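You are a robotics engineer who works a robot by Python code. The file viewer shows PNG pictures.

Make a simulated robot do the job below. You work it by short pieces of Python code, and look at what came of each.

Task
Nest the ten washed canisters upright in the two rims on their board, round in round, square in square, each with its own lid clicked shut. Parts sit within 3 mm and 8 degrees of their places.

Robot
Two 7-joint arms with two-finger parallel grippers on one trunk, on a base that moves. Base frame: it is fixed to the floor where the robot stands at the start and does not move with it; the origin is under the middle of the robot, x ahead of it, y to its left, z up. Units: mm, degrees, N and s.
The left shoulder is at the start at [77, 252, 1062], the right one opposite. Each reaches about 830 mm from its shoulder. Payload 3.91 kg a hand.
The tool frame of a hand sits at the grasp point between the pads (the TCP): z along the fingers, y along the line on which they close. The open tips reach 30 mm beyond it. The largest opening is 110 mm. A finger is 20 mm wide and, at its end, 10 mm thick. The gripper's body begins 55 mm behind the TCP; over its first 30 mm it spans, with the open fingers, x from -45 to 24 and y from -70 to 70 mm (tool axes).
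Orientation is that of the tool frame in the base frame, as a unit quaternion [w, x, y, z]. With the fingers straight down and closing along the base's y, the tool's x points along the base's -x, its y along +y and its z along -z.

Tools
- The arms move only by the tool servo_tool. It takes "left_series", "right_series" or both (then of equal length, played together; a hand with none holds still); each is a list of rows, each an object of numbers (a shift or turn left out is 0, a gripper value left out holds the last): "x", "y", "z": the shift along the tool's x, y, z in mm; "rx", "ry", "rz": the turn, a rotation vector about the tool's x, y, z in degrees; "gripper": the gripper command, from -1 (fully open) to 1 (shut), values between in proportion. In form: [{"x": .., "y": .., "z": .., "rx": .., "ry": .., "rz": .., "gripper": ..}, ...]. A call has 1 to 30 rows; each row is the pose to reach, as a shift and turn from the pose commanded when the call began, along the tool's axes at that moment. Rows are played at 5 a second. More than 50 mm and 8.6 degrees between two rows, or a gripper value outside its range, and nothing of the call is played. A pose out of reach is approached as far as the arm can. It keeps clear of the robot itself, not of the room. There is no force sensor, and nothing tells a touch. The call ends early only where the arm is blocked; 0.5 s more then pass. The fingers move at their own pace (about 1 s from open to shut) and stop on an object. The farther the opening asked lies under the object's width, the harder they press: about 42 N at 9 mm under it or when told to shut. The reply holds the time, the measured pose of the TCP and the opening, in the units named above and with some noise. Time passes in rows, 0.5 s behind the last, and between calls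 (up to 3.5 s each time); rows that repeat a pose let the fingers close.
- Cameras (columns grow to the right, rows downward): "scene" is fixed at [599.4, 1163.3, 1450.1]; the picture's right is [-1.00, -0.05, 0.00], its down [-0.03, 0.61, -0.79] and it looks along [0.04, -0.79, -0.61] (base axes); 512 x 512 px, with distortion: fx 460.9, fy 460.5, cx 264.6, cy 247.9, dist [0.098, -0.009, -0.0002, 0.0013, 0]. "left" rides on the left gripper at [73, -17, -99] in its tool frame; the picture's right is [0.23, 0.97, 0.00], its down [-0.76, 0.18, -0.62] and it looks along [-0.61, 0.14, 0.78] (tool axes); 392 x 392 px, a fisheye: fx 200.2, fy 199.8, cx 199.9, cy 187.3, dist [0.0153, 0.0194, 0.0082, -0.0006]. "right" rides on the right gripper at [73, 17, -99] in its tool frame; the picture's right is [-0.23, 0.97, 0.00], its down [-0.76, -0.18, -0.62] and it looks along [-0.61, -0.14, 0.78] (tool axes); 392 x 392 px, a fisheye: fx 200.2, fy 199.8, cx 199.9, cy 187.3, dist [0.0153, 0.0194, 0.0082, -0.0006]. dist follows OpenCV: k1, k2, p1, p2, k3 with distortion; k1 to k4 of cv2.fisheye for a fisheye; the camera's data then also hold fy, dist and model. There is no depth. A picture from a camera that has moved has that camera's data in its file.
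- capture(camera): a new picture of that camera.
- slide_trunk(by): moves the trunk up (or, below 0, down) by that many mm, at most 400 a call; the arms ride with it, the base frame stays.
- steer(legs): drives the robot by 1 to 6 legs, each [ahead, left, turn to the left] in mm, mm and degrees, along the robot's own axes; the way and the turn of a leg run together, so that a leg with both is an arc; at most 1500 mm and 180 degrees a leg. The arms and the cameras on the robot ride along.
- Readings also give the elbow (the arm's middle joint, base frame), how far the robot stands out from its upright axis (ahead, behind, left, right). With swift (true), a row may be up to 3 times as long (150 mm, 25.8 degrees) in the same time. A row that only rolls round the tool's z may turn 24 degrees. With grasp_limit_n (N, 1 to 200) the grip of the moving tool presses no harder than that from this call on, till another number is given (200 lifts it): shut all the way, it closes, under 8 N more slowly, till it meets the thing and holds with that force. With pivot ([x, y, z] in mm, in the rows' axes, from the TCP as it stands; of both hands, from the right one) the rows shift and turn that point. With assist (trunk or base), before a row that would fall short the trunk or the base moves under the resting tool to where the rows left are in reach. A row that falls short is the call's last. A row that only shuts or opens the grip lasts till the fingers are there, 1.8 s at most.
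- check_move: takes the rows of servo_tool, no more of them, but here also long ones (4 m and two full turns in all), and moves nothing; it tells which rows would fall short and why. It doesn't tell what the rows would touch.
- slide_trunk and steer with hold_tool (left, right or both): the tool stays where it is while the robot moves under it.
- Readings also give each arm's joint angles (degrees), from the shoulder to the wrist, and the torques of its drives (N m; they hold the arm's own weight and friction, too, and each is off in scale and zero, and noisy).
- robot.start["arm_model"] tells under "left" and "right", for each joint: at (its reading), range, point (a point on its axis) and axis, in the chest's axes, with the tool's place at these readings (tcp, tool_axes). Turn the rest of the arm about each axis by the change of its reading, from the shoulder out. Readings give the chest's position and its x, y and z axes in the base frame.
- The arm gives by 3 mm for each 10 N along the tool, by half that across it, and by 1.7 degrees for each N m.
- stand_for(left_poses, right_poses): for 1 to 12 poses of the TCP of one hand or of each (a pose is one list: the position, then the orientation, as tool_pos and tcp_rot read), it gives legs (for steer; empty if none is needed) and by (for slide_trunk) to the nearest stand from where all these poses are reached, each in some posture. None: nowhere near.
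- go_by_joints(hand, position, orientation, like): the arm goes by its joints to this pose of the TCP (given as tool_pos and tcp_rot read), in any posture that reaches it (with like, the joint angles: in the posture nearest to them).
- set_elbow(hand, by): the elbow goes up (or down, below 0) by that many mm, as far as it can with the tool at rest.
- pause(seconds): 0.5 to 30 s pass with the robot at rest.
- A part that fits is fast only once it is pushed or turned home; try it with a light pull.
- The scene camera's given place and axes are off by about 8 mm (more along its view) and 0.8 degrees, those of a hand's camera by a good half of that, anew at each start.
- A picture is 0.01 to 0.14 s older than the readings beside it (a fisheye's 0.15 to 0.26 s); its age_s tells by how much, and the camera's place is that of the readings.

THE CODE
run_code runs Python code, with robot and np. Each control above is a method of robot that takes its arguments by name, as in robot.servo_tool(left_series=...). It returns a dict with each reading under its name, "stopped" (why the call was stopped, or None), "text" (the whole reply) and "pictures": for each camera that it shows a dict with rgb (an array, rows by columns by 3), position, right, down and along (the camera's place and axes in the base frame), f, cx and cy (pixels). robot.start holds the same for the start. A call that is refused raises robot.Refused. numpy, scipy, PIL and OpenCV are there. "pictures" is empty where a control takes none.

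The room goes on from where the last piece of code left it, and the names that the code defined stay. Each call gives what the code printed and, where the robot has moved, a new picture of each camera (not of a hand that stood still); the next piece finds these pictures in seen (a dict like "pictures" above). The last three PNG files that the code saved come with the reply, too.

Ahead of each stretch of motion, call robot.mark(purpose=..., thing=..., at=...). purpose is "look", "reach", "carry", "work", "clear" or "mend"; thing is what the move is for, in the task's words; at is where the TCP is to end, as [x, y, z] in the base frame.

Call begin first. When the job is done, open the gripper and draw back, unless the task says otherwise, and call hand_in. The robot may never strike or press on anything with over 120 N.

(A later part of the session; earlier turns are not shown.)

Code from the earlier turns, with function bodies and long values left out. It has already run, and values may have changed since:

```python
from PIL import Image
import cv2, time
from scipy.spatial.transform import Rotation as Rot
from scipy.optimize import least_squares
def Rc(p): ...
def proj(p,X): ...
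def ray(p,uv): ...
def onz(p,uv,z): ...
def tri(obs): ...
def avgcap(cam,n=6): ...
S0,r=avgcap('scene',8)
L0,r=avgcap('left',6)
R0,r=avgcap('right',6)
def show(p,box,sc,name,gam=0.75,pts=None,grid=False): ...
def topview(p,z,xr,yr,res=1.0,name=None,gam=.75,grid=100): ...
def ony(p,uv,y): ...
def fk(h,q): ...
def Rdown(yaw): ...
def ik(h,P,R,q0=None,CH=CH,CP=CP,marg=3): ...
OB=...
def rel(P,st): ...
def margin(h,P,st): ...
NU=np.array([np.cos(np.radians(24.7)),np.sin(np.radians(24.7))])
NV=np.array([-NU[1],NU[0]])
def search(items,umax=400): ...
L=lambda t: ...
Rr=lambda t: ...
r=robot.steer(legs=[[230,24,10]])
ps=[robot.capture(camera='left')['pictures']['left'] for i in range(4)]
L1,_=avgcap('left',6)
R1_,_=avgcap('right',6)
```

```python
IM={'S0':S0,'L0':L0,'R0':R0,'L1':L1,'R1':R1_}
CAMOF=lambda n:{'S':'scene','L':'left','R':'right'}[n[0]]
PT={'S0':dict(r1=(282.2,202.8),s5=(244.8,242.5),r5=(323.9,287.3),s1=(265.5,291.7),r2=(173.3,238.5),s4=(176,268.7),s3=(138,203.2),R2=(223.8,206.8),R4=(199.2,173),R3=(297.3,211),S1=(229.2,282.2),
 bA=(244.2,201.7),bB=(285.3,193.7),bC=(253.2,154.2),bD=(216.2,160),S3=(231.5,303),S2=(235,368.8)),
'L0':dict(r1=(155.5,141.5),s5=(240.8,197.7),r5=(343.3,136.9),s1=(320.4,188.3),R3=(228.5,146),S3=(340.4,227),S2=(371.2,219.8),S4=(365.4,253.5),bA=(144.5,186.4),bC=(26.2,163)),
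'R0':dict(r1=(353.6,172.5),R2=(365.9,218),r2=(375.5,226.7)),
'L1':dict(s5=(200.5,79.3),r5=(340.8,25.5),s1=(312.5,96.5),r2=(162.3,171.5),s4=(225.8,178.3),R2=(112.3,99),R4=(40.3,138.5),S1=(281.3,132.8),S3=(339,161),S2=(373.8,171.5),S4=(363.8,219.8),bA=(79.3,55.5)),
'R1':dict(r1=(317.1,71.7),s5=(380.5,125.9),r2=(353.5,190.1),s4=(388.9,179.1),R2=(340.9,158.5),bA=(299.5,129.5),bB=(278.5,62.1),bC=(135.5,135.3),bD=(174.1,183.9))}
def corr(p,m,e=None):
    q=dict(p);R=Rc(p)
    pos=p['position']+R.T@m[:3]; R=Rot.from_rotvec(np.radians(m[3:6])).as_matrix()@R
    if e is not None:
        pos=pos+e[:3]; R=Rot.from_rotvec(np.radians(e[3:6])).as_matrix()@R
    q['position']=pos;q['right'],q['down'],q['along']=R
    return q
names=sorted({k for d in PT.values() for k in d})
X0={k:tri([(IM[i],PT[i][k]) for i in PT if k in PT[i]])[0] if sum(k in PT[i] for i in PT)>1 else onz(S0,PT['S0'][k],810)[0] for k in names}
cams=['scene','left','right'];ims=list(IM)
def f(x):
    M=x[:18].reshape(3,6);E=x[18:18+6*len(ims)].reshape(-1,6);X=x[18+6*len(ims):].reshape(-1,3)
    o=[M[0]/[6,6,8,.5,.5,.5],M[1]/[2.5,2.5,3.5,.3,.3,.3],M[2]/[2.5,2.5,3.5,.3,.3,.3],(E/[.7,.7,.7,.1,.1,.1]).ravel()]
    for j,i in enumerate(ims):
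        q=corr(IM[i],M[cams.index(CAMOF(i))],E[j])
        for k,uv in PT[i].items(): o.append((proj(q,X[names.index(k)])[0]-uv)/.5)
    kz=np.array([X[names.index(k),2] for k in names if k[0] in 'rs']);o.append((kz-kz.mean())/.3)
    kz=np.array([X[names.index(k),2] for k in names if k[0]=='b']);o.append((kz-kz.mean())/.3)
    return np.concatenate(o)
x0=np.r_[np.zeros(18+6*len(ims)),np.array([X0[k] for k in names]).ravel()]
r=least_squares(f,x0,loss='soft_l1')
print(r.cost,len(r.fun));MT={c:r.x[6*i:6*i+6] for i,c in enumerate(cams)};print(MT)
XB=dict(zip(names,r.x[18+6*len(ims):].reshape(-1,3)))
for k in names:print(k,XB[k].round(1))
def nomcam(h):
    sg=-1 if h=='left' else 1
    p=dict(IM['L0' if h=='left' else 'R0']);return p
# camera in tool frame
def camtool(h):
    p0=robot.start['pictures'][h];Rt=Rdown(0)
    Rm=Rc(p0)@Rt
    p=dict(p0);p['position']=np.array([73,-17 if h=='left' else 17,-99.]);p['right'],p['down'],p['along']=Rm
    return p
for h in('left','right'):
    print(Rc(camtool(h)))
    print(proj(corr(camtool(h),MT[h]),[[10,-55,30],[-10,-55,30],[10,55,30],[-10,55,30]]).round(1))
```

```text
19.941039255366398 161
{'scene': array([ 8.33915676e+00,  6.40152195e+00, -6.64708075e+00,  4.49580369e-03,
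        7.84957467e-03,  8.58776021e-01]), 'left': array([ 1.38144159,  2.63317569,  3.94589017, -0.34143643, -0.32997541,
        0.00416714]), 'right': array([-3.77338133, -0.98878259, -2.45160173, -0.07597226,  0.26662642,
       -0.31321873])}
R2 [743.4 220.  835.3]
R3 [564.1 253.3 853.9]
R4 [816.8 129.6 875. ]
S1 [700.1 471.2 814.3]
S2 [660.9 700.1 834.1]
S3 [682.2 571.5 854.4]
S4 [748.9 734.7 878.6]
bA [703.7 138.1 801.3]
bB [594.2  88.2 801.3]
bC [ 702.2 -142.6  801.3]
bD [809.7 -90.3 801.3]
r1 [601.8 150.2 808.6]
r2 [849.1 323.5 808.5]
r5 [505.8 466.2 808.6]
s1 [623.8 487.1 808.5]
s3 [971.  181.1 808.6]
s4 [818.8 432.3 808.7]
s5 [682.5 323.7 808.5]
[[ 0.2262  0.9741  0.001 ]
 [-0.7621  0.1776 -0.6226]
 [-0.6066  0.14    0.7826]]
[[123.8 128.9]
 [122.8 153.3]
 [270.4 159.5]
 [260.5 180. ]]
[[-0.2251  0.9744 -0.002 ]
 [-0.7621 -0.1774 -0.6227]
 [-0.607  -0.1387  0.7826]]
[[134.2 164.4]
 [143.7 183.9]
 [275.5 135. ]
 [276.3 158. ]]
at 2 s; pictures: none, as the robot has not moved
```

```python
from scipy.ndimage import map_coordinates, gaussian_filter1d
def outline(kind,a,c,N=48):
    if kind=='o':
        t=np.arange(N)*2*np.pi/N;n=np.stack([np.cos(t),np.sin(t)],1);return a*n,n
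    P_=[];Nn=[];m=N//4;ms=m-4
    for k in range(4):
        R=np.array([[np.cos(k*np.pi/2),-np.sin(k*np.pi/2)],[np.sin(k*np.pi/2),np.cos(k*np.pi/2)]])
        sx=np.linspace(-1,1,ms)*(a-c);p=np.stack([np.full(ms,a),sx],1);n=np.tile([1.,0],(ms,1))
        t=(np.arange(4)+1)/5*np.pi/2;n2=np.stack([np.cos(t),np.sin(t)],1);p2=(a-c)+c*n2
        P_.append(np.r_[p,p2]@R.T);Nn.append(np.r_[n,n2]@R.T)
    return np.concatenate(P_),np.concatenate(Nn)
_OC={}
def outl(kind,a,c):
    if kind not in _OC:
        A,n=outline(kind,1.,0.);B,_=outline(kind,0.,1.) if kind=='s' else (0*A,0);_OC[kind]=(A,B,n)
    A,B,n=_OC[kind];return a*A+c*B,n
P={};PRI={}
def setp(k,v,sig=None,mean=None):
    P[k]=np.array(v,float);PRI[k]=(np.array(v if mean is None else mean,float),np.array(sig if sig is not None else [100]*len(v),float))
setp('m_scene',MT['scene'],[6,6,8,.5,.5,.5],np.zeros(6))
for h in('left','right'):setp('m_'+h,MT[h],[2.5,2.5,3.5,.3,.3,.3],np.zeros(6))
for i in IM:setp('e_'+i,np.zeros(6),[.7,.7,.7,.1,.1,.1] if i[0]!='S' else [.01]*3+[.001]*3)
setp('g',[788,796,3,2.8],[10,10,1,.5]) # table z, lid top z on table, flange, wall
kind=lambda k:'o' if k[0] in 'Rr' else 's'
KIND=lambda k:('o' if k.startswith('rimR') else 's') if k.startswith('rim') else kind(k)
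islid=lambda k:k[0] in 'rs' and not k.startswith('rim')
DIM=lambda k:'d_'+(k[:4] if k.startswith('rim') else k[:2])
# dims: half size, corner radius, height
for i in range(1,6):
    for c in 'RS': setp('d_%s%d'%(c,i),[17+6.5*(i-1),4+2*i,26+20.4*(i-1)],[5,3,8])
    for c in 'rs': setp('d_%s%d'%(c,i),[20+6.7*(i-1),6+2*i,0],[5,3,.01])
setp('d_rimR',[51,10,19],[5,3,6]);setp('d_rimS',[51,20,19],[5,5,6])
def geom(k,Q,campos,part='top'):
    x=Q['p_'+k];d=Q[DIM(k)];g=Q['g']
    a,c=d[0],d[1]
    if part=='bot':a=a+g[3]/2;c=c+g[3]/2
    p,n=outl(KIND(k),a,c)
    cs,sn=np.cos(np.radians(x[2])),np.sin(np.radians(x[2]));R=np.array([[cs,-sn],[sn,cs]])
    p=p@R.T+x[:2];n=n@R.T
    face=((campos[:2]-p)*n).sum(1)>0
    if islid(k):
        z=np.where(face,g[1]-g[2],g[1])+x[3]
    elif part=='bot': z=np.full(len(p),g[0]+x[3])
    else: z=np.full(len(p),g[0]+d[2]+x[3])
    return np.c_[p,z],np.c_[n,np.zeros(len(n))],face
def camq(i,Q): return corr(IM[i],Q['m_'+CAMOF(i)],Q['e_'+i])
init=dict(R1=(508,735,0),R2=(743.4,220,0),R3=(564.1,253.3,0),R4=(816.8,129.6,0),R5=(512,620,0),S1=(700.1,471.2,15),S2=(660.9,700.1,38),S3=(682.2,571.5,33),S4=(748.9,734.7,25),S5=(965,25,40),
 r1=(601.8,150.2,0),r2=(849.1,323.5,0),r3=(592,772,0),r4=(795,622,0),r5=(505.8,466.2,0),s1=(623.8,487.1,17),s2=(408,570,25),s3=(971,181,55),s4=(818.8,432.3,32),s5=(682.5,323.7,44),rimR=(677,52,0),rimS=(729,-58,25))
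q=camq('S0',P)
for k,uv,z in(('R1',(330.8,402.2),814.3),('R5',(324,313.3),896),('S5',(153.5,143.8),896),('r3',(276.6,424.8),808.6),('r4',(168.2,337.7),808.6),('s2',(382.8,330.4),808.6)):
    init[k]=tuple(onz(q,uv,z)[0,:2])+(init[k][2],)
for k,v in init.items():setp('p_'+k,list(v)+[0],[30,30,20 if KIND(k)=='s' else .01,.01])
WID={i:110 for i in IM}; HELD={}
CT={h:camtool(h) for h in('left','right')}
def tooltf(i):
    h=CAMOF(i);Rt=Rc(IM[i]).T@Rc(CT[h]);return Rt,IM[i]['position']-Rt@CT[h]['position']
ACTIVE=set(init)
def visible(i,k,X,q,objs):
    c=q['position'];t=np.linspace(0.01,1,160)[:,None,None];Z=c+(X-c)*t;ok=np.ones(len(X),bool)
    if i[0]!='S':
        Rt,pt=tooltf(i);T=(Z-pt)@Rt;w=WID[i]/2
        fin=(abs(T[...,0])<12.5)&(abs(T[...,1])>w-2.5)&(abs(T[...,1])<w+np.where(T[...,2]>12,13,22))&(T[...,2]<32.5)&(T[...,2]>-60)
        body=(T[...,0]<28)&(T[...,0]>-45)&(abs(T[...,1])<78)&(T[...,2]<-53)
        ok&=~(fin|body).any(0)
    for o in objs:
        if o==k or o.startswith('rim'):continue
        x=P['p_'+o];d=P[DIM(o)];D=Z[...,:2]-x[:2]
        if KIND(o)=='o':ins=np.hypot(D[...,0],D[...,1])<d[0]+3.5
        else:
            cs,sn=np.cos(np.radians(x[2])),np.sin(np.radians(x[2]));u=abs(D[...,0]*cs+D[...,1]*sn);v=abs(-D[...,0]*sn+D[...,1]*cs)
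            ins=np.hypot(np.maximum(u-d[0]+d[1],0),np.maximum(v-d[0]+d[1],0))<d[1]+3.5
        if islid(o):z0,z1=P['g'][1]+x[3]-5,P['g'][1]+x[3]+1
        else:z0,z1=P['g'][0]+x[3],P['g'][0]+x[3]+d[2]+1
        ok&=~(ins&(Z[...,2]>z0)&(Z[...,2]<z1)).any(0)
    uv=proj(q,X);W=IM[i]['rgb'].shape[0]
    ok&=(uv>4).all(1)&(uv<W-5).all(1)&(((X-c)@q['along'])>0)
    if i[0]!='S':ok&=np.hypot(uv[:,0]-q['cx'],uv[:,1]-q['cy'])<222
    return ok
def measure(i,k,part='top',rng=3.,objs=None):
    q=camq(i,P);X,n,face=geom(k,P,q['position'],part)
    ok=visible(i,k,X,q,objs if objs is not None else SCN[i])
    if part=='bot':
        dv=q['position'][:2]-X[:,:2];ok&=((dv*n[:,:2]).sum(1)>np.maximum(8,.1*np.linalg.norm(dv,axis=1)))
    if ok.sum()<5:return None
    tg=np.cross([0,0,1],n);uv=proj(q,X);tt=proj(q,X+.1*tg)-uv;tt/=np.linalg.norm(tt,axis=1)[:,None];nn=np.stack([tt[:,1],-tt[:,0]],1)
    nn*=np.sign(((proj(q,X+.1*n)-uv)*nn).sum(1))[:,None]
    st=.25;sv=np.arange(-rng-4,rng+4+1e-6,st);img=np.asarray(IM[i]['rgb'],float)
    prof=0
    for dt in(-.8,0,.8):
        G=uv[:,None]+nn[:,None]*sv[None,:,None]+dt*tt[:,None]
        prof=prof+np.stack([map_coordinates(img[...,c],[G[...,1],G[...,0]],order=1,mode='nearest') for c in range(3)],-1)/3
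    if islid(k) or part=='bot':
        if islid(k):
            ch=(prof+3)/(prof+3).sum(-1,keepdims=True)
            ci=np.median(prof[ok][:,sv<-rng].reshape(-1,3),0);co=np.median(prof[ok][:,sv>rng].reshape(-1,3),0)
            w=ci-co*(ci@co)/(co@co);w/=np.linalg.norm(w)
            sig=prof@w
        else:
            ci=np.median(prof[ok][:,sv<-rng].reshape(-1,3),0);co=np.median(prof[ok][:,sv>rng].reshape(-1,3),0)
            w=ci-co*(ci@co)/(co@co);w/=np.linalg.norm(w);sig=prof@w
        sc=-gaussian_filter1d(sig,.7/st,axis=1,order=1)/st
    else:
        wpx=np.median(np.abs(((proj(q,X+P['g'][3]*n)-uv)*nn).sum(1)))
        sig=prof@np.array([.3,.4,.3] if KIND(k)=='o' else [.1,.45,.45])
        sc=-gaussian_filter1d(sig,max(.8,wpx*.45)/st,axis=1,order=2)/st**2
    m=abs(sv)<=rng;s2=sc[:,m];j=s2.argmax(1);ar=np.arange(len(j));pk=s2[ar,j]
    ok&=(j>0)&(j<s2.shape[1]-1);j=np.clip(j,1,s2.shape[1]-2)
    off=sv[m][j]+st*.5*(s2[ar,j-1]-s2[ar,j+1])/np.minimum(s2[ar,j-1]-2*s2[ar,j]+s2[ar,j+1],-1e-9)
    if ok.sum()<5:return None
    ok&=pk>.3*np.median(pk[ok])
    if ok.sum()<5:return None
    return dict(i=i,k=k,part=part,idx=np.where(ok)[0],uv=(uv+nn*off[:,None])[ok],nn=nn[ok])
def resid(o,Q):
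    q=camq(o['i'],Q);X,_,_=geom(o['k'],Q,q['position'],o['part'])
    return ((proj(q,X[o['idx']])-o['uv'])*o['nn']).sum(1)/(0.6 if o['part']=='top' else 1.2)
def solve(obs,free=None,extra=(),it=4):
    blocks=[((lambda Q,o=o:resid(o,Q)),['m_'+CAMOF(o['i']),'e_'+o['i'],'p_'+o['k'],DIM(o['k']),'g']) for o in obs]+list(extra)
    keys=sorted({k for b in blocks for k in b[1] if free is None or free(k)});ix={};n=0
    for k in keys:ix[k]=n;n+=len(P[k])
    for t in range(it):
        H=np.zeros((n,n));b=np.zeros(n)
        for k in keys:
            sl=slice(ix[k],ix[k]+len(P[k]));w=1/PRI[k][1]**2;H[sl,sl]+=np.diag(w);b[sl]+=w*(PRI[k][0]-P[k])
        for fn,ks in blocks:
            r0=fn(P);J=[];I=[]
            for k in ks:
                if k not in ix:continue
                for j in range(len(P[k])):
                    P[k][j]+=1e-3;J.append((fn(P)-r0)/1e-3);P[k][j]-=1e-3;I.append(ix[k]+j)
            if not I:continue
            J=np.array(J);w=1/(1+(r0/1.0)**2)
            H[np.ix_(I,I)]+=(J*w)@J.T;b[I]-=(J*w)@r0
        d=np.linalg.solve(H,b)
        for k in keys:P[k]+=d[ix[k]:ix[k]+len(P[k])]
    C=np.sqrt(np.diag(np.linalg.inv(H)))
    return {k:C[ix[k]:ix[k]+len(P[k])] for k in keys}
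def overlay(i,box,sc,name,obs=(),ks=None,gam=.65):
    q=camq(i,P);pts=[]
    for k in (ks or SCN[i]):
        X,_,_=geom(k,P,q['position']);ok=((X-q['position'])@q['along'])>0;pts.append((proj(q,X[ok]),(255,255,255) if islid(k) else (255,0,255)))
    for o in obs:
        if o['i']==i:pts.append((o['uv'],(0,255,255) if o['part']=='top' else (255,255,0)))
    return show(IM[i],box,sc,name,gam,pts)
SCN={i:list(init) for i in IM}
overlay('S0',(120,125,410,460),4,'a.png');overlay('L1',(0,0,392,260),4,'b.png');overlay('R1',(92,0,392,260),4,'c.png')
```

```text
at 2 s; pictures: a.png, b.png, c.png
```

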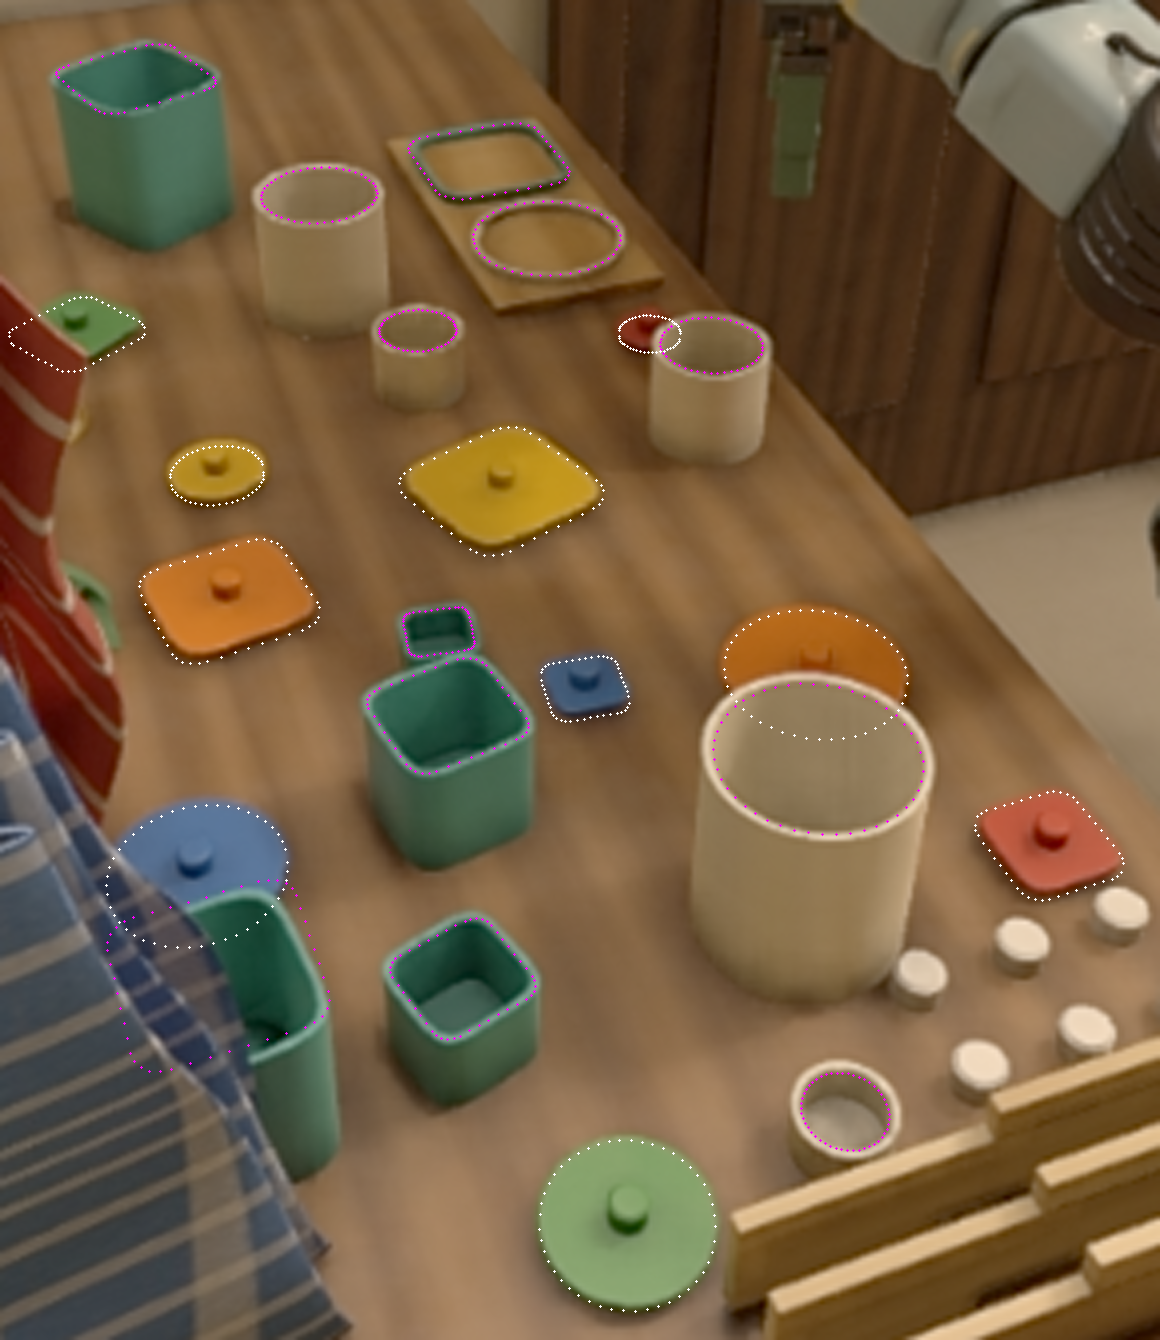

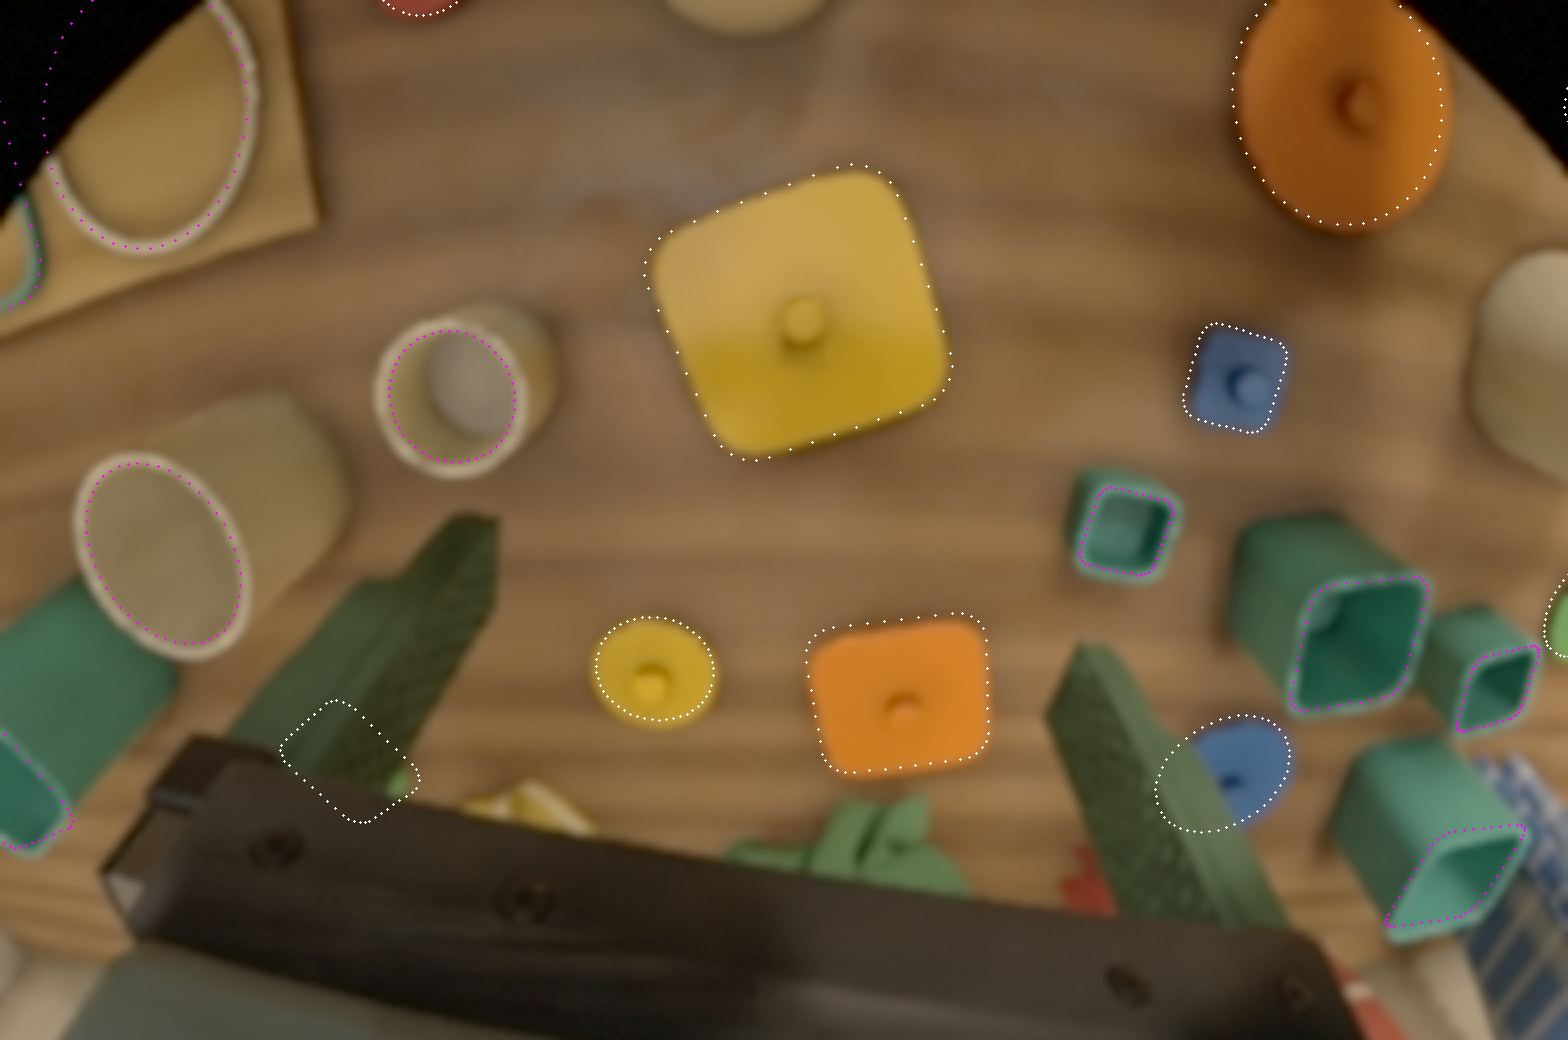

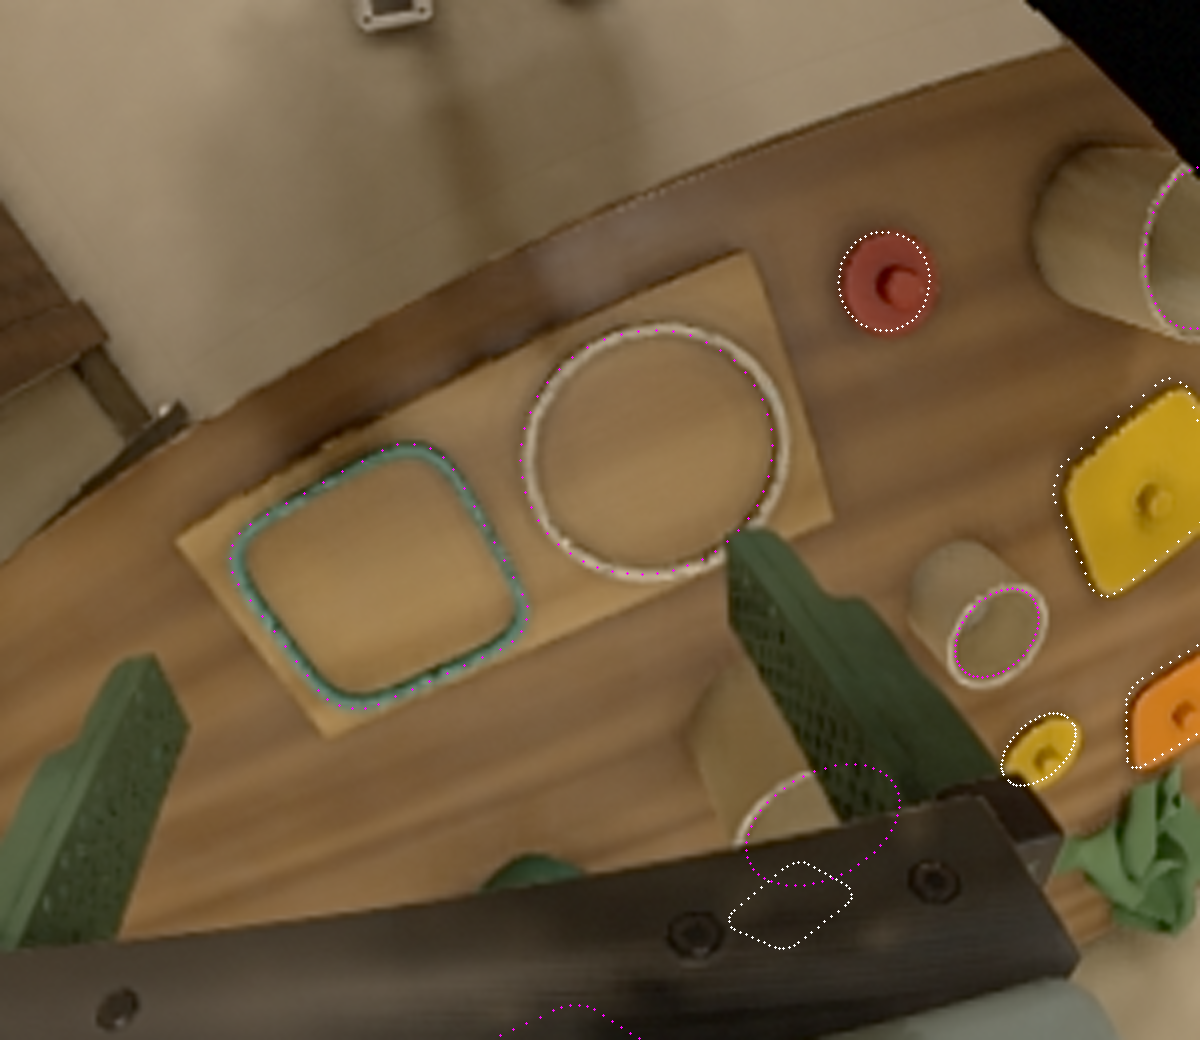

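```python
for i in range(1,6):
    P['d_R%d'%i][0]+=2.5;P['d_r%d'%i][0]+=1.5;P['d_s%d'%i][0]-=1;P['d_S%d'%i][0]+=.5
P['g'][1]=798;P['p_S4'][:2]+=[-1,3]
# towel mask in the scene picture
TOW=np.zeros((512,512),np.uint8)
cv2.fillPoly(TOW,[np.array([(0,280),(122,284),(150,335),(180,368),(186,392),(205,438),(210,460),(150,500),(0,500)]),np.array([(45,180),(104,177),(143,213),(140,260),(153,305),(148,332),(45,300)]),
 np.array([(300,426),(365,403),(368,396),(416,381),(472,368),(511,420),(511,511),(310,511)])],1)
def meas2(i,k,part='top',rng=3):
    o=measure(i,k,part,rng)
    if o is None:return None
    if i[0]=='S':
        m=TOW[np.clip(o['uv'][:,1].round().astype(int),0,511),np.clip(o['uv'][:,0].round().astype(int),0,511)]==0
        for f_ in('idx','uv','nn'):o[f_]=o[f_][m]
    return o if len(o['idx'])>=6 else None
def measall(ims,rng,bot=False,ks=None):
    obs=[]
    for i in ims:
        for k in SCN[i]:
            if ks is not None and k not in ks:continue
            for part in(('top','bot') if bot and k[0] in 'RS' else('top',)):
                o=meas2(i,k,part,rng)
                if o:obs.append(o)
    return obs
t=time.time()
for rng,bot in((3,0),(2.5,0),(2.5,1),(2,1),(1.5,1)):
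    obs=measall(list(IM),rng,bot);sd=solve(obs,it=2)
    print(len(obs),np.sqrt(np.mean(np.concatenate([resid(o,P) for o in obs])**2))*.6,time.time()-t)
np.set_printoptions(precision=2,suppress=True,linewidth=160)
for k in sorted(sd):print(k,P[k],sd[k])
overlay('S0',(120,125,410,460),4,'a.png',obs);overlay('L1',(0,0,392,260),4,'b.png',obs);overlay('R1',(92,0,392,260),4,'c.png',obs)
```

```text
56 0.5813636923984462 1.6425623893737793
54 0.46072569091723614 3.0921239852905273
79 0.43985047190614535 5.197520732879639
78 0.4077800223625578 7.43736720085144
79 0.3437469069181881 9.390201568603516
d_R1 [19.27  6.   26.08] [0.29 3.   7.85]
d_R2 [26.06  8.   41.35] [0.15 3.   0.51]
d_R3 [32.71 10.   60.15] [0.16 3.   0.53]
d_R4 [39.07 12.   82.66] [0.22 3.   0.71]
d_R5 [45.69 14.   99.26] [0.24 3.   0.94]
d_S1 [18.03  9.24 20.01] [0.17 0.84 0.49]
d_S2 [24.64 12.55 38.86] [0.17 0.82 0.47]
d_S3 [30.96 14.7  59.75] [0.19 0.81 0.48]
d_S4 [36.79 16.06 79.13] [0.39 1.23 0.6 ]
d_S5 [ 43.77  18.48 107.69] [0.72 2.03 6.84]
d_r1 [21.66  8.    0.  ] [0.14 3.   0.01]
d_r2 [27.57 10.    0.  ] [0.23 3.   0.01]
d_r3 [33.47 12.    0.  ] [0.2  3.   0.01]
d_r4 [41.51 14.    0.  ] [0.5  3.   0.01]
d_r5 [48.82 16.    0.  ] [0.26 3.   0.01]
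d_rimR [50.8  10.   16.92] [0.23 3.   0.56]
d_rimS [48.91 23.04 19.4 ] [0.29 1.05 0.7 ]
d_s1 [19.38 10.37  0.  ] [0.18 0.84 0.01]
d_s2 [26.6  13.72  0.  ] [0.27 1.25 0.01]
d_s3 [32.04 12.56  0.  ] [0.81 2.15 0.01]
d_s4 [40.62 21.55 -0.  ] [0.26 1.08 0.01]
d_s5 [46.65 21.08  0.  ] [0.24 0.9  0.01]
e_L0 [ 0.28  0.98 -0.79  0.04 -0.02 -0.03] [0.62 0.6  0.55 0.08 0.08 0.07]
e_L1 [ 0.06 -0.73  0.82 -0.06  0.02  0.04] [0.62 0.61 0.54 0.08 0.08 0.07]
e_R0 [ 0.08 -0.3  -0.31 -0.01  0.08  0.01] [0.66 0.66 0.66 0.09 0.09 0.09]
e_R1 [-0.3  -0.    0.29  0.04 -0.07 -0.03] [0.64 0.65 0.65 0.09 0.09 0.09]
e_S0 [-0.  0. -0. -0.  0.  0.] [0.01 0.01 0.01 0.   0.   0.  ]
g [797.56 801.32   2.26   2.79] [2.34 2.31 0.33 0.38]
m_left [ 2.45  2.81  3.63 -0.22 -0.    0.15] [1.71 1.73 2.19 0.11 0.12 0.13]
m_right [-3.79 -1.74 -1.97  0.31  0.09 -0.2 ] [1.97 1.84 2.31 0.17 0.15 0.15]
m_scene [ 9.09  7.66 -2.31 -0.27  0.1   0.6 ] [2.9  2.47 3.86 0.07 0.13 0.11]
p_R1 [510.03 737.64  -0.     0.  ] [2.32 5.89 0.01 0.01]
p_R2 [743.75 219.14   0.     0.  ] [2.06 1.78 0.01 0.01]
p_R3 [564.93 253.19  -0.    -0.  ] [1.88 1.68 0.01 0.01]
p_R4 [816.83 129.37  -0.     0.  ] [2.26 1.97 0.01 0.01]
p_R5 [521.78 621.53   0.    -0.  ] [1.97 2.16 0.01 0.01]
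p_S1 [700.49 469.21  16.22  -0.  ] [1.99 1.86 1.36 0.01]
p_S2 [662.9  696.11  40.96   0.  ] [2.1  2.27 0.96 0.01]
p_S3 [683.09 568.35  34.47  -0.  ] [2.01 2.   0.73 0.01]
p_S4 [751.63 738.51  31.01  -0.  ] [2.28 2.46 0.95 0.01]
p_S5 [956.41  22.68  51.83   0.  ] [ 5.36 14.65  1.58  0.01]
p_r1 [603.26 149.88  -0.     0.  ] [1.96 1.74 0.01 0.01]
p_r2 [847.99 322.32  -0.    -0.  ] [2.26 1.89 0.01 0.01]
p_r3 [591.77 774.13   0.    -0.  ] [2.14 2.43 0.01 0.01]
p_r4 [794.1  617.78  -0.     0.  ] [2.27 2.23 0.01 0.01]
p_r5 [508.97 464.4    0.    -0.  ] [1.87 1.81 0.01 0.01]
p_rimR [676.22  55.32  -0.    -0.  ] [2.09 1.88 0.01 0.01]
p_rimS [727.18 -55.79  24.81   0.  ] [2.3  2.14 0.56 0.01]
p_s1 [624.89 485.34  22.05   0.  ] [1.92 1.84 1.3  0.01]
p_s2 [406.29 574.02  25.52   0.  ] [2.01 2.04 1.52 0.01]
p_s3 [973.74 170.68  61.38   0.  ] [2.75 2.38 2.47 0.01]
p_s4 [818.9  430.61  35.28  -0.  ] [2.19 1.92 0.86 0.01]
p_s5 [681.63 322.6   41.6   -0.  ] [1.96 1.74 0.51 0.01]
at 2 s; pictures: a.png, b.png, c.png
```

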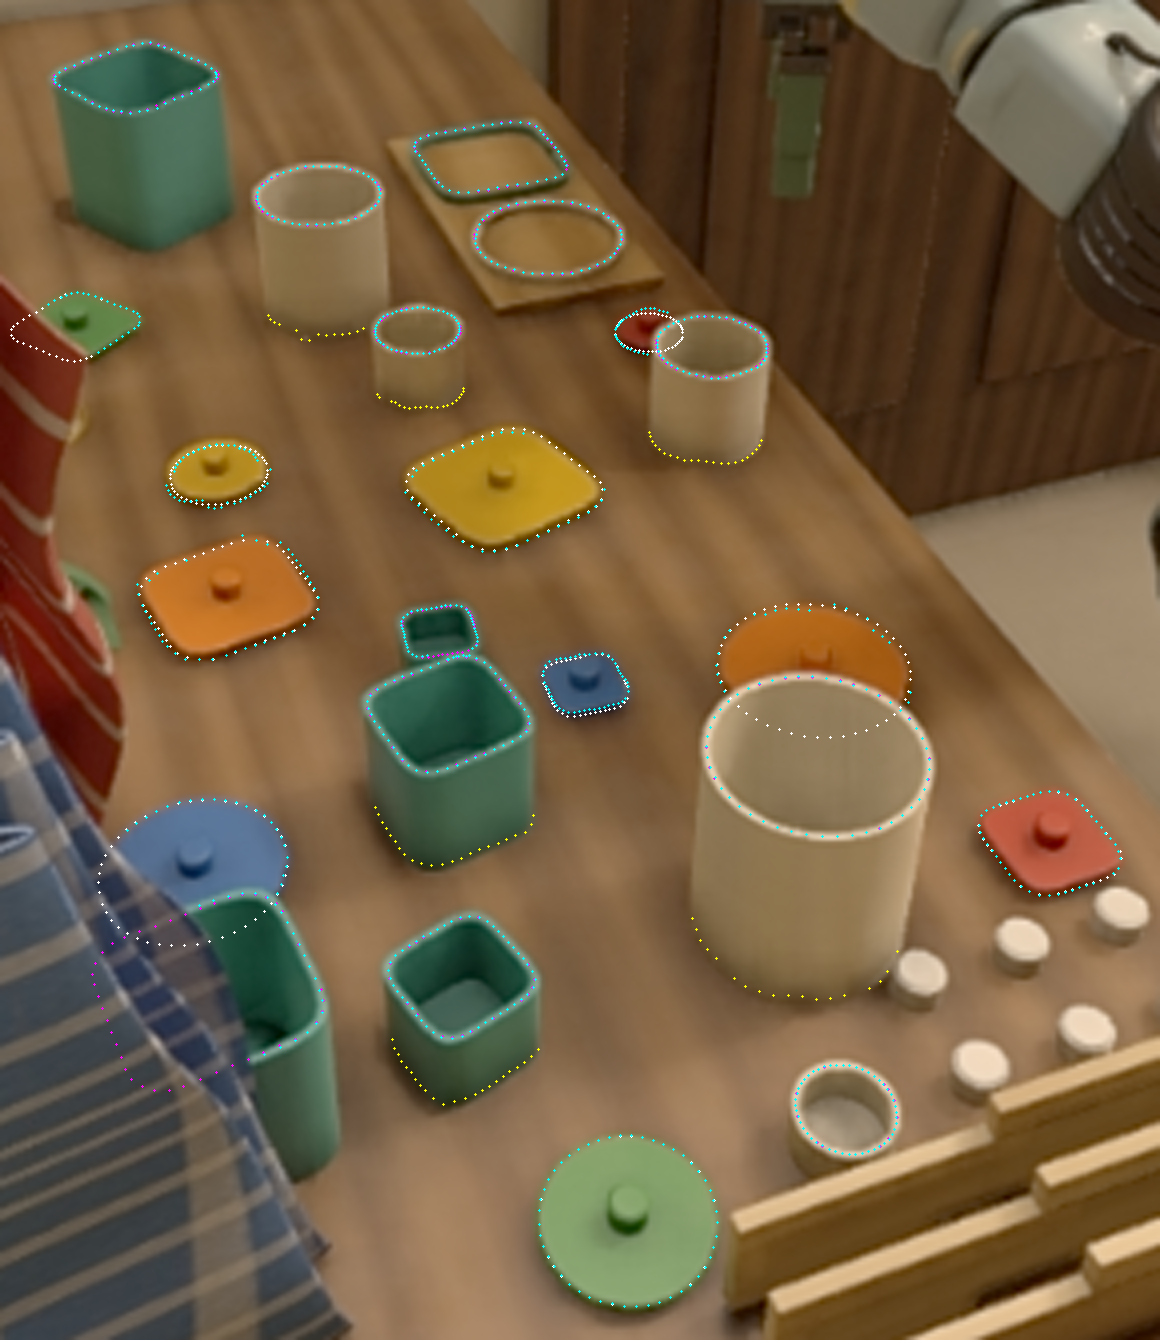

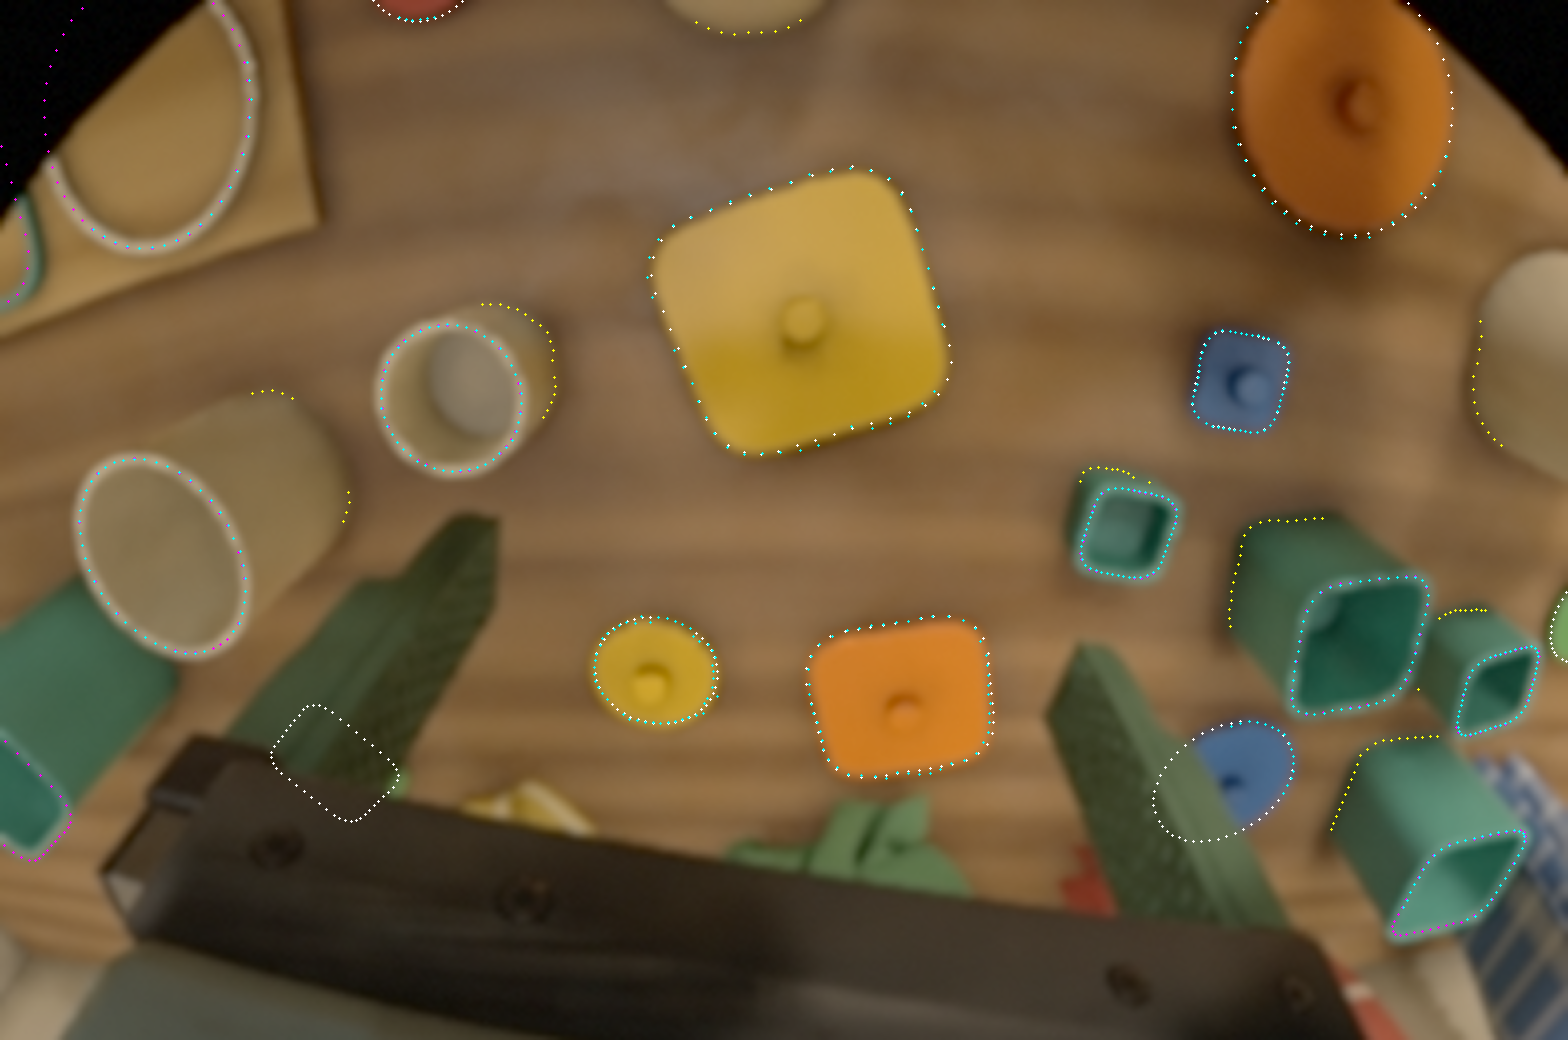

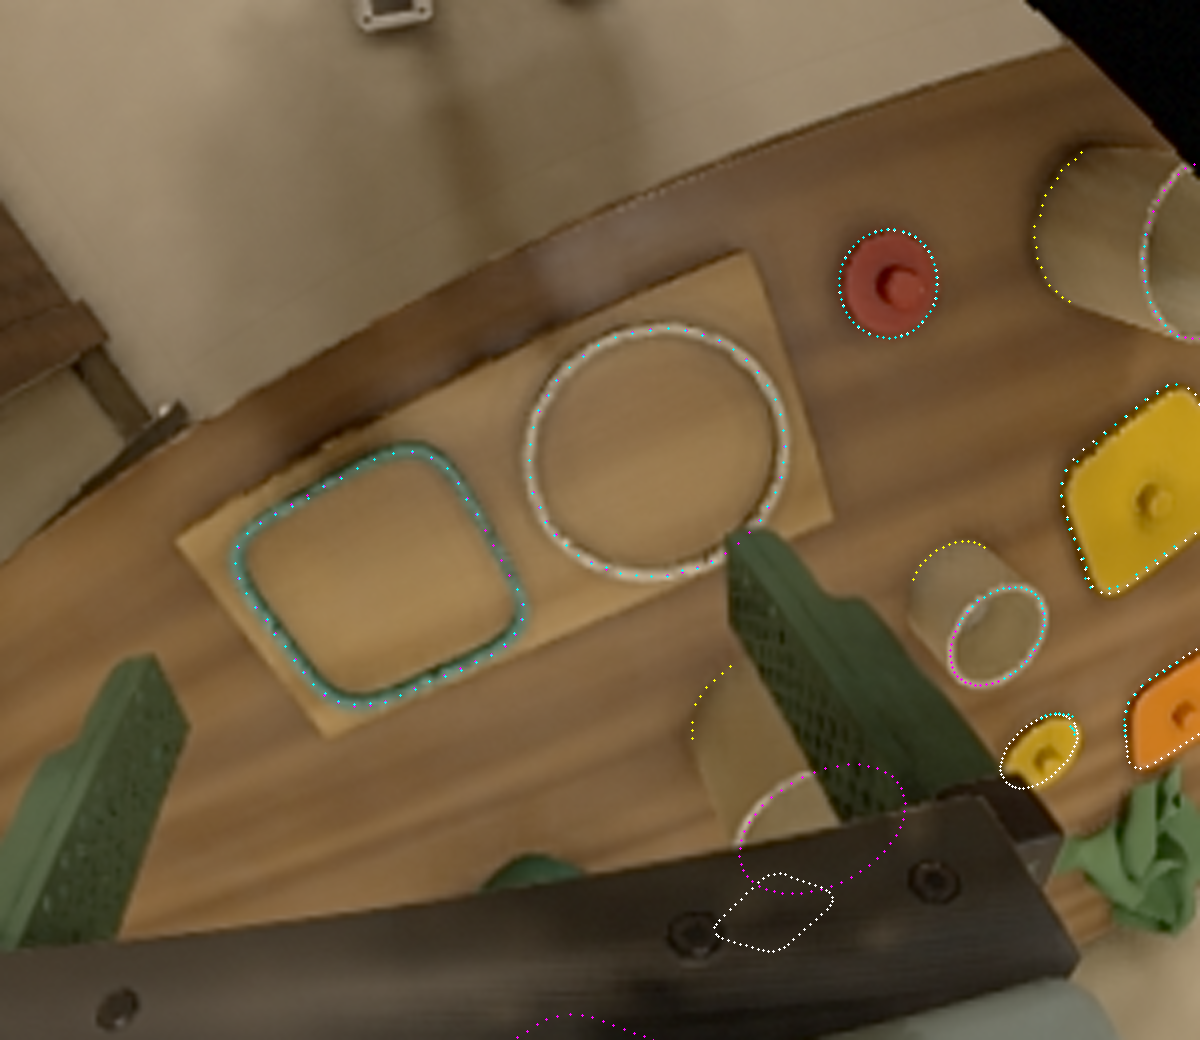

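```python
a=np.hstack([show(L1,(100,118,140,168),14,None,.5,grid=5),show(L1,(250,150,290,200),14,None,.5,grid=5)])
Image.fromarray(a).save('a.png')
a=np.hstack([show(R0,(108,152,148,202),14,None,.5,grid=5),show(R0,(262,122,302,172),14,None,.5,grid=5)])
Image.fromarray(a).save('b.png')
a=np.hstack([show(S0,(250,405,305,460),12,None,.7,grid=5),show(S0,(357,312,412,367),12,None,.7,grid=5)])
Image.fromarray(a).save('c.png')
```

```text
at 2 s; pictures: a.png, b.png, c.png
```

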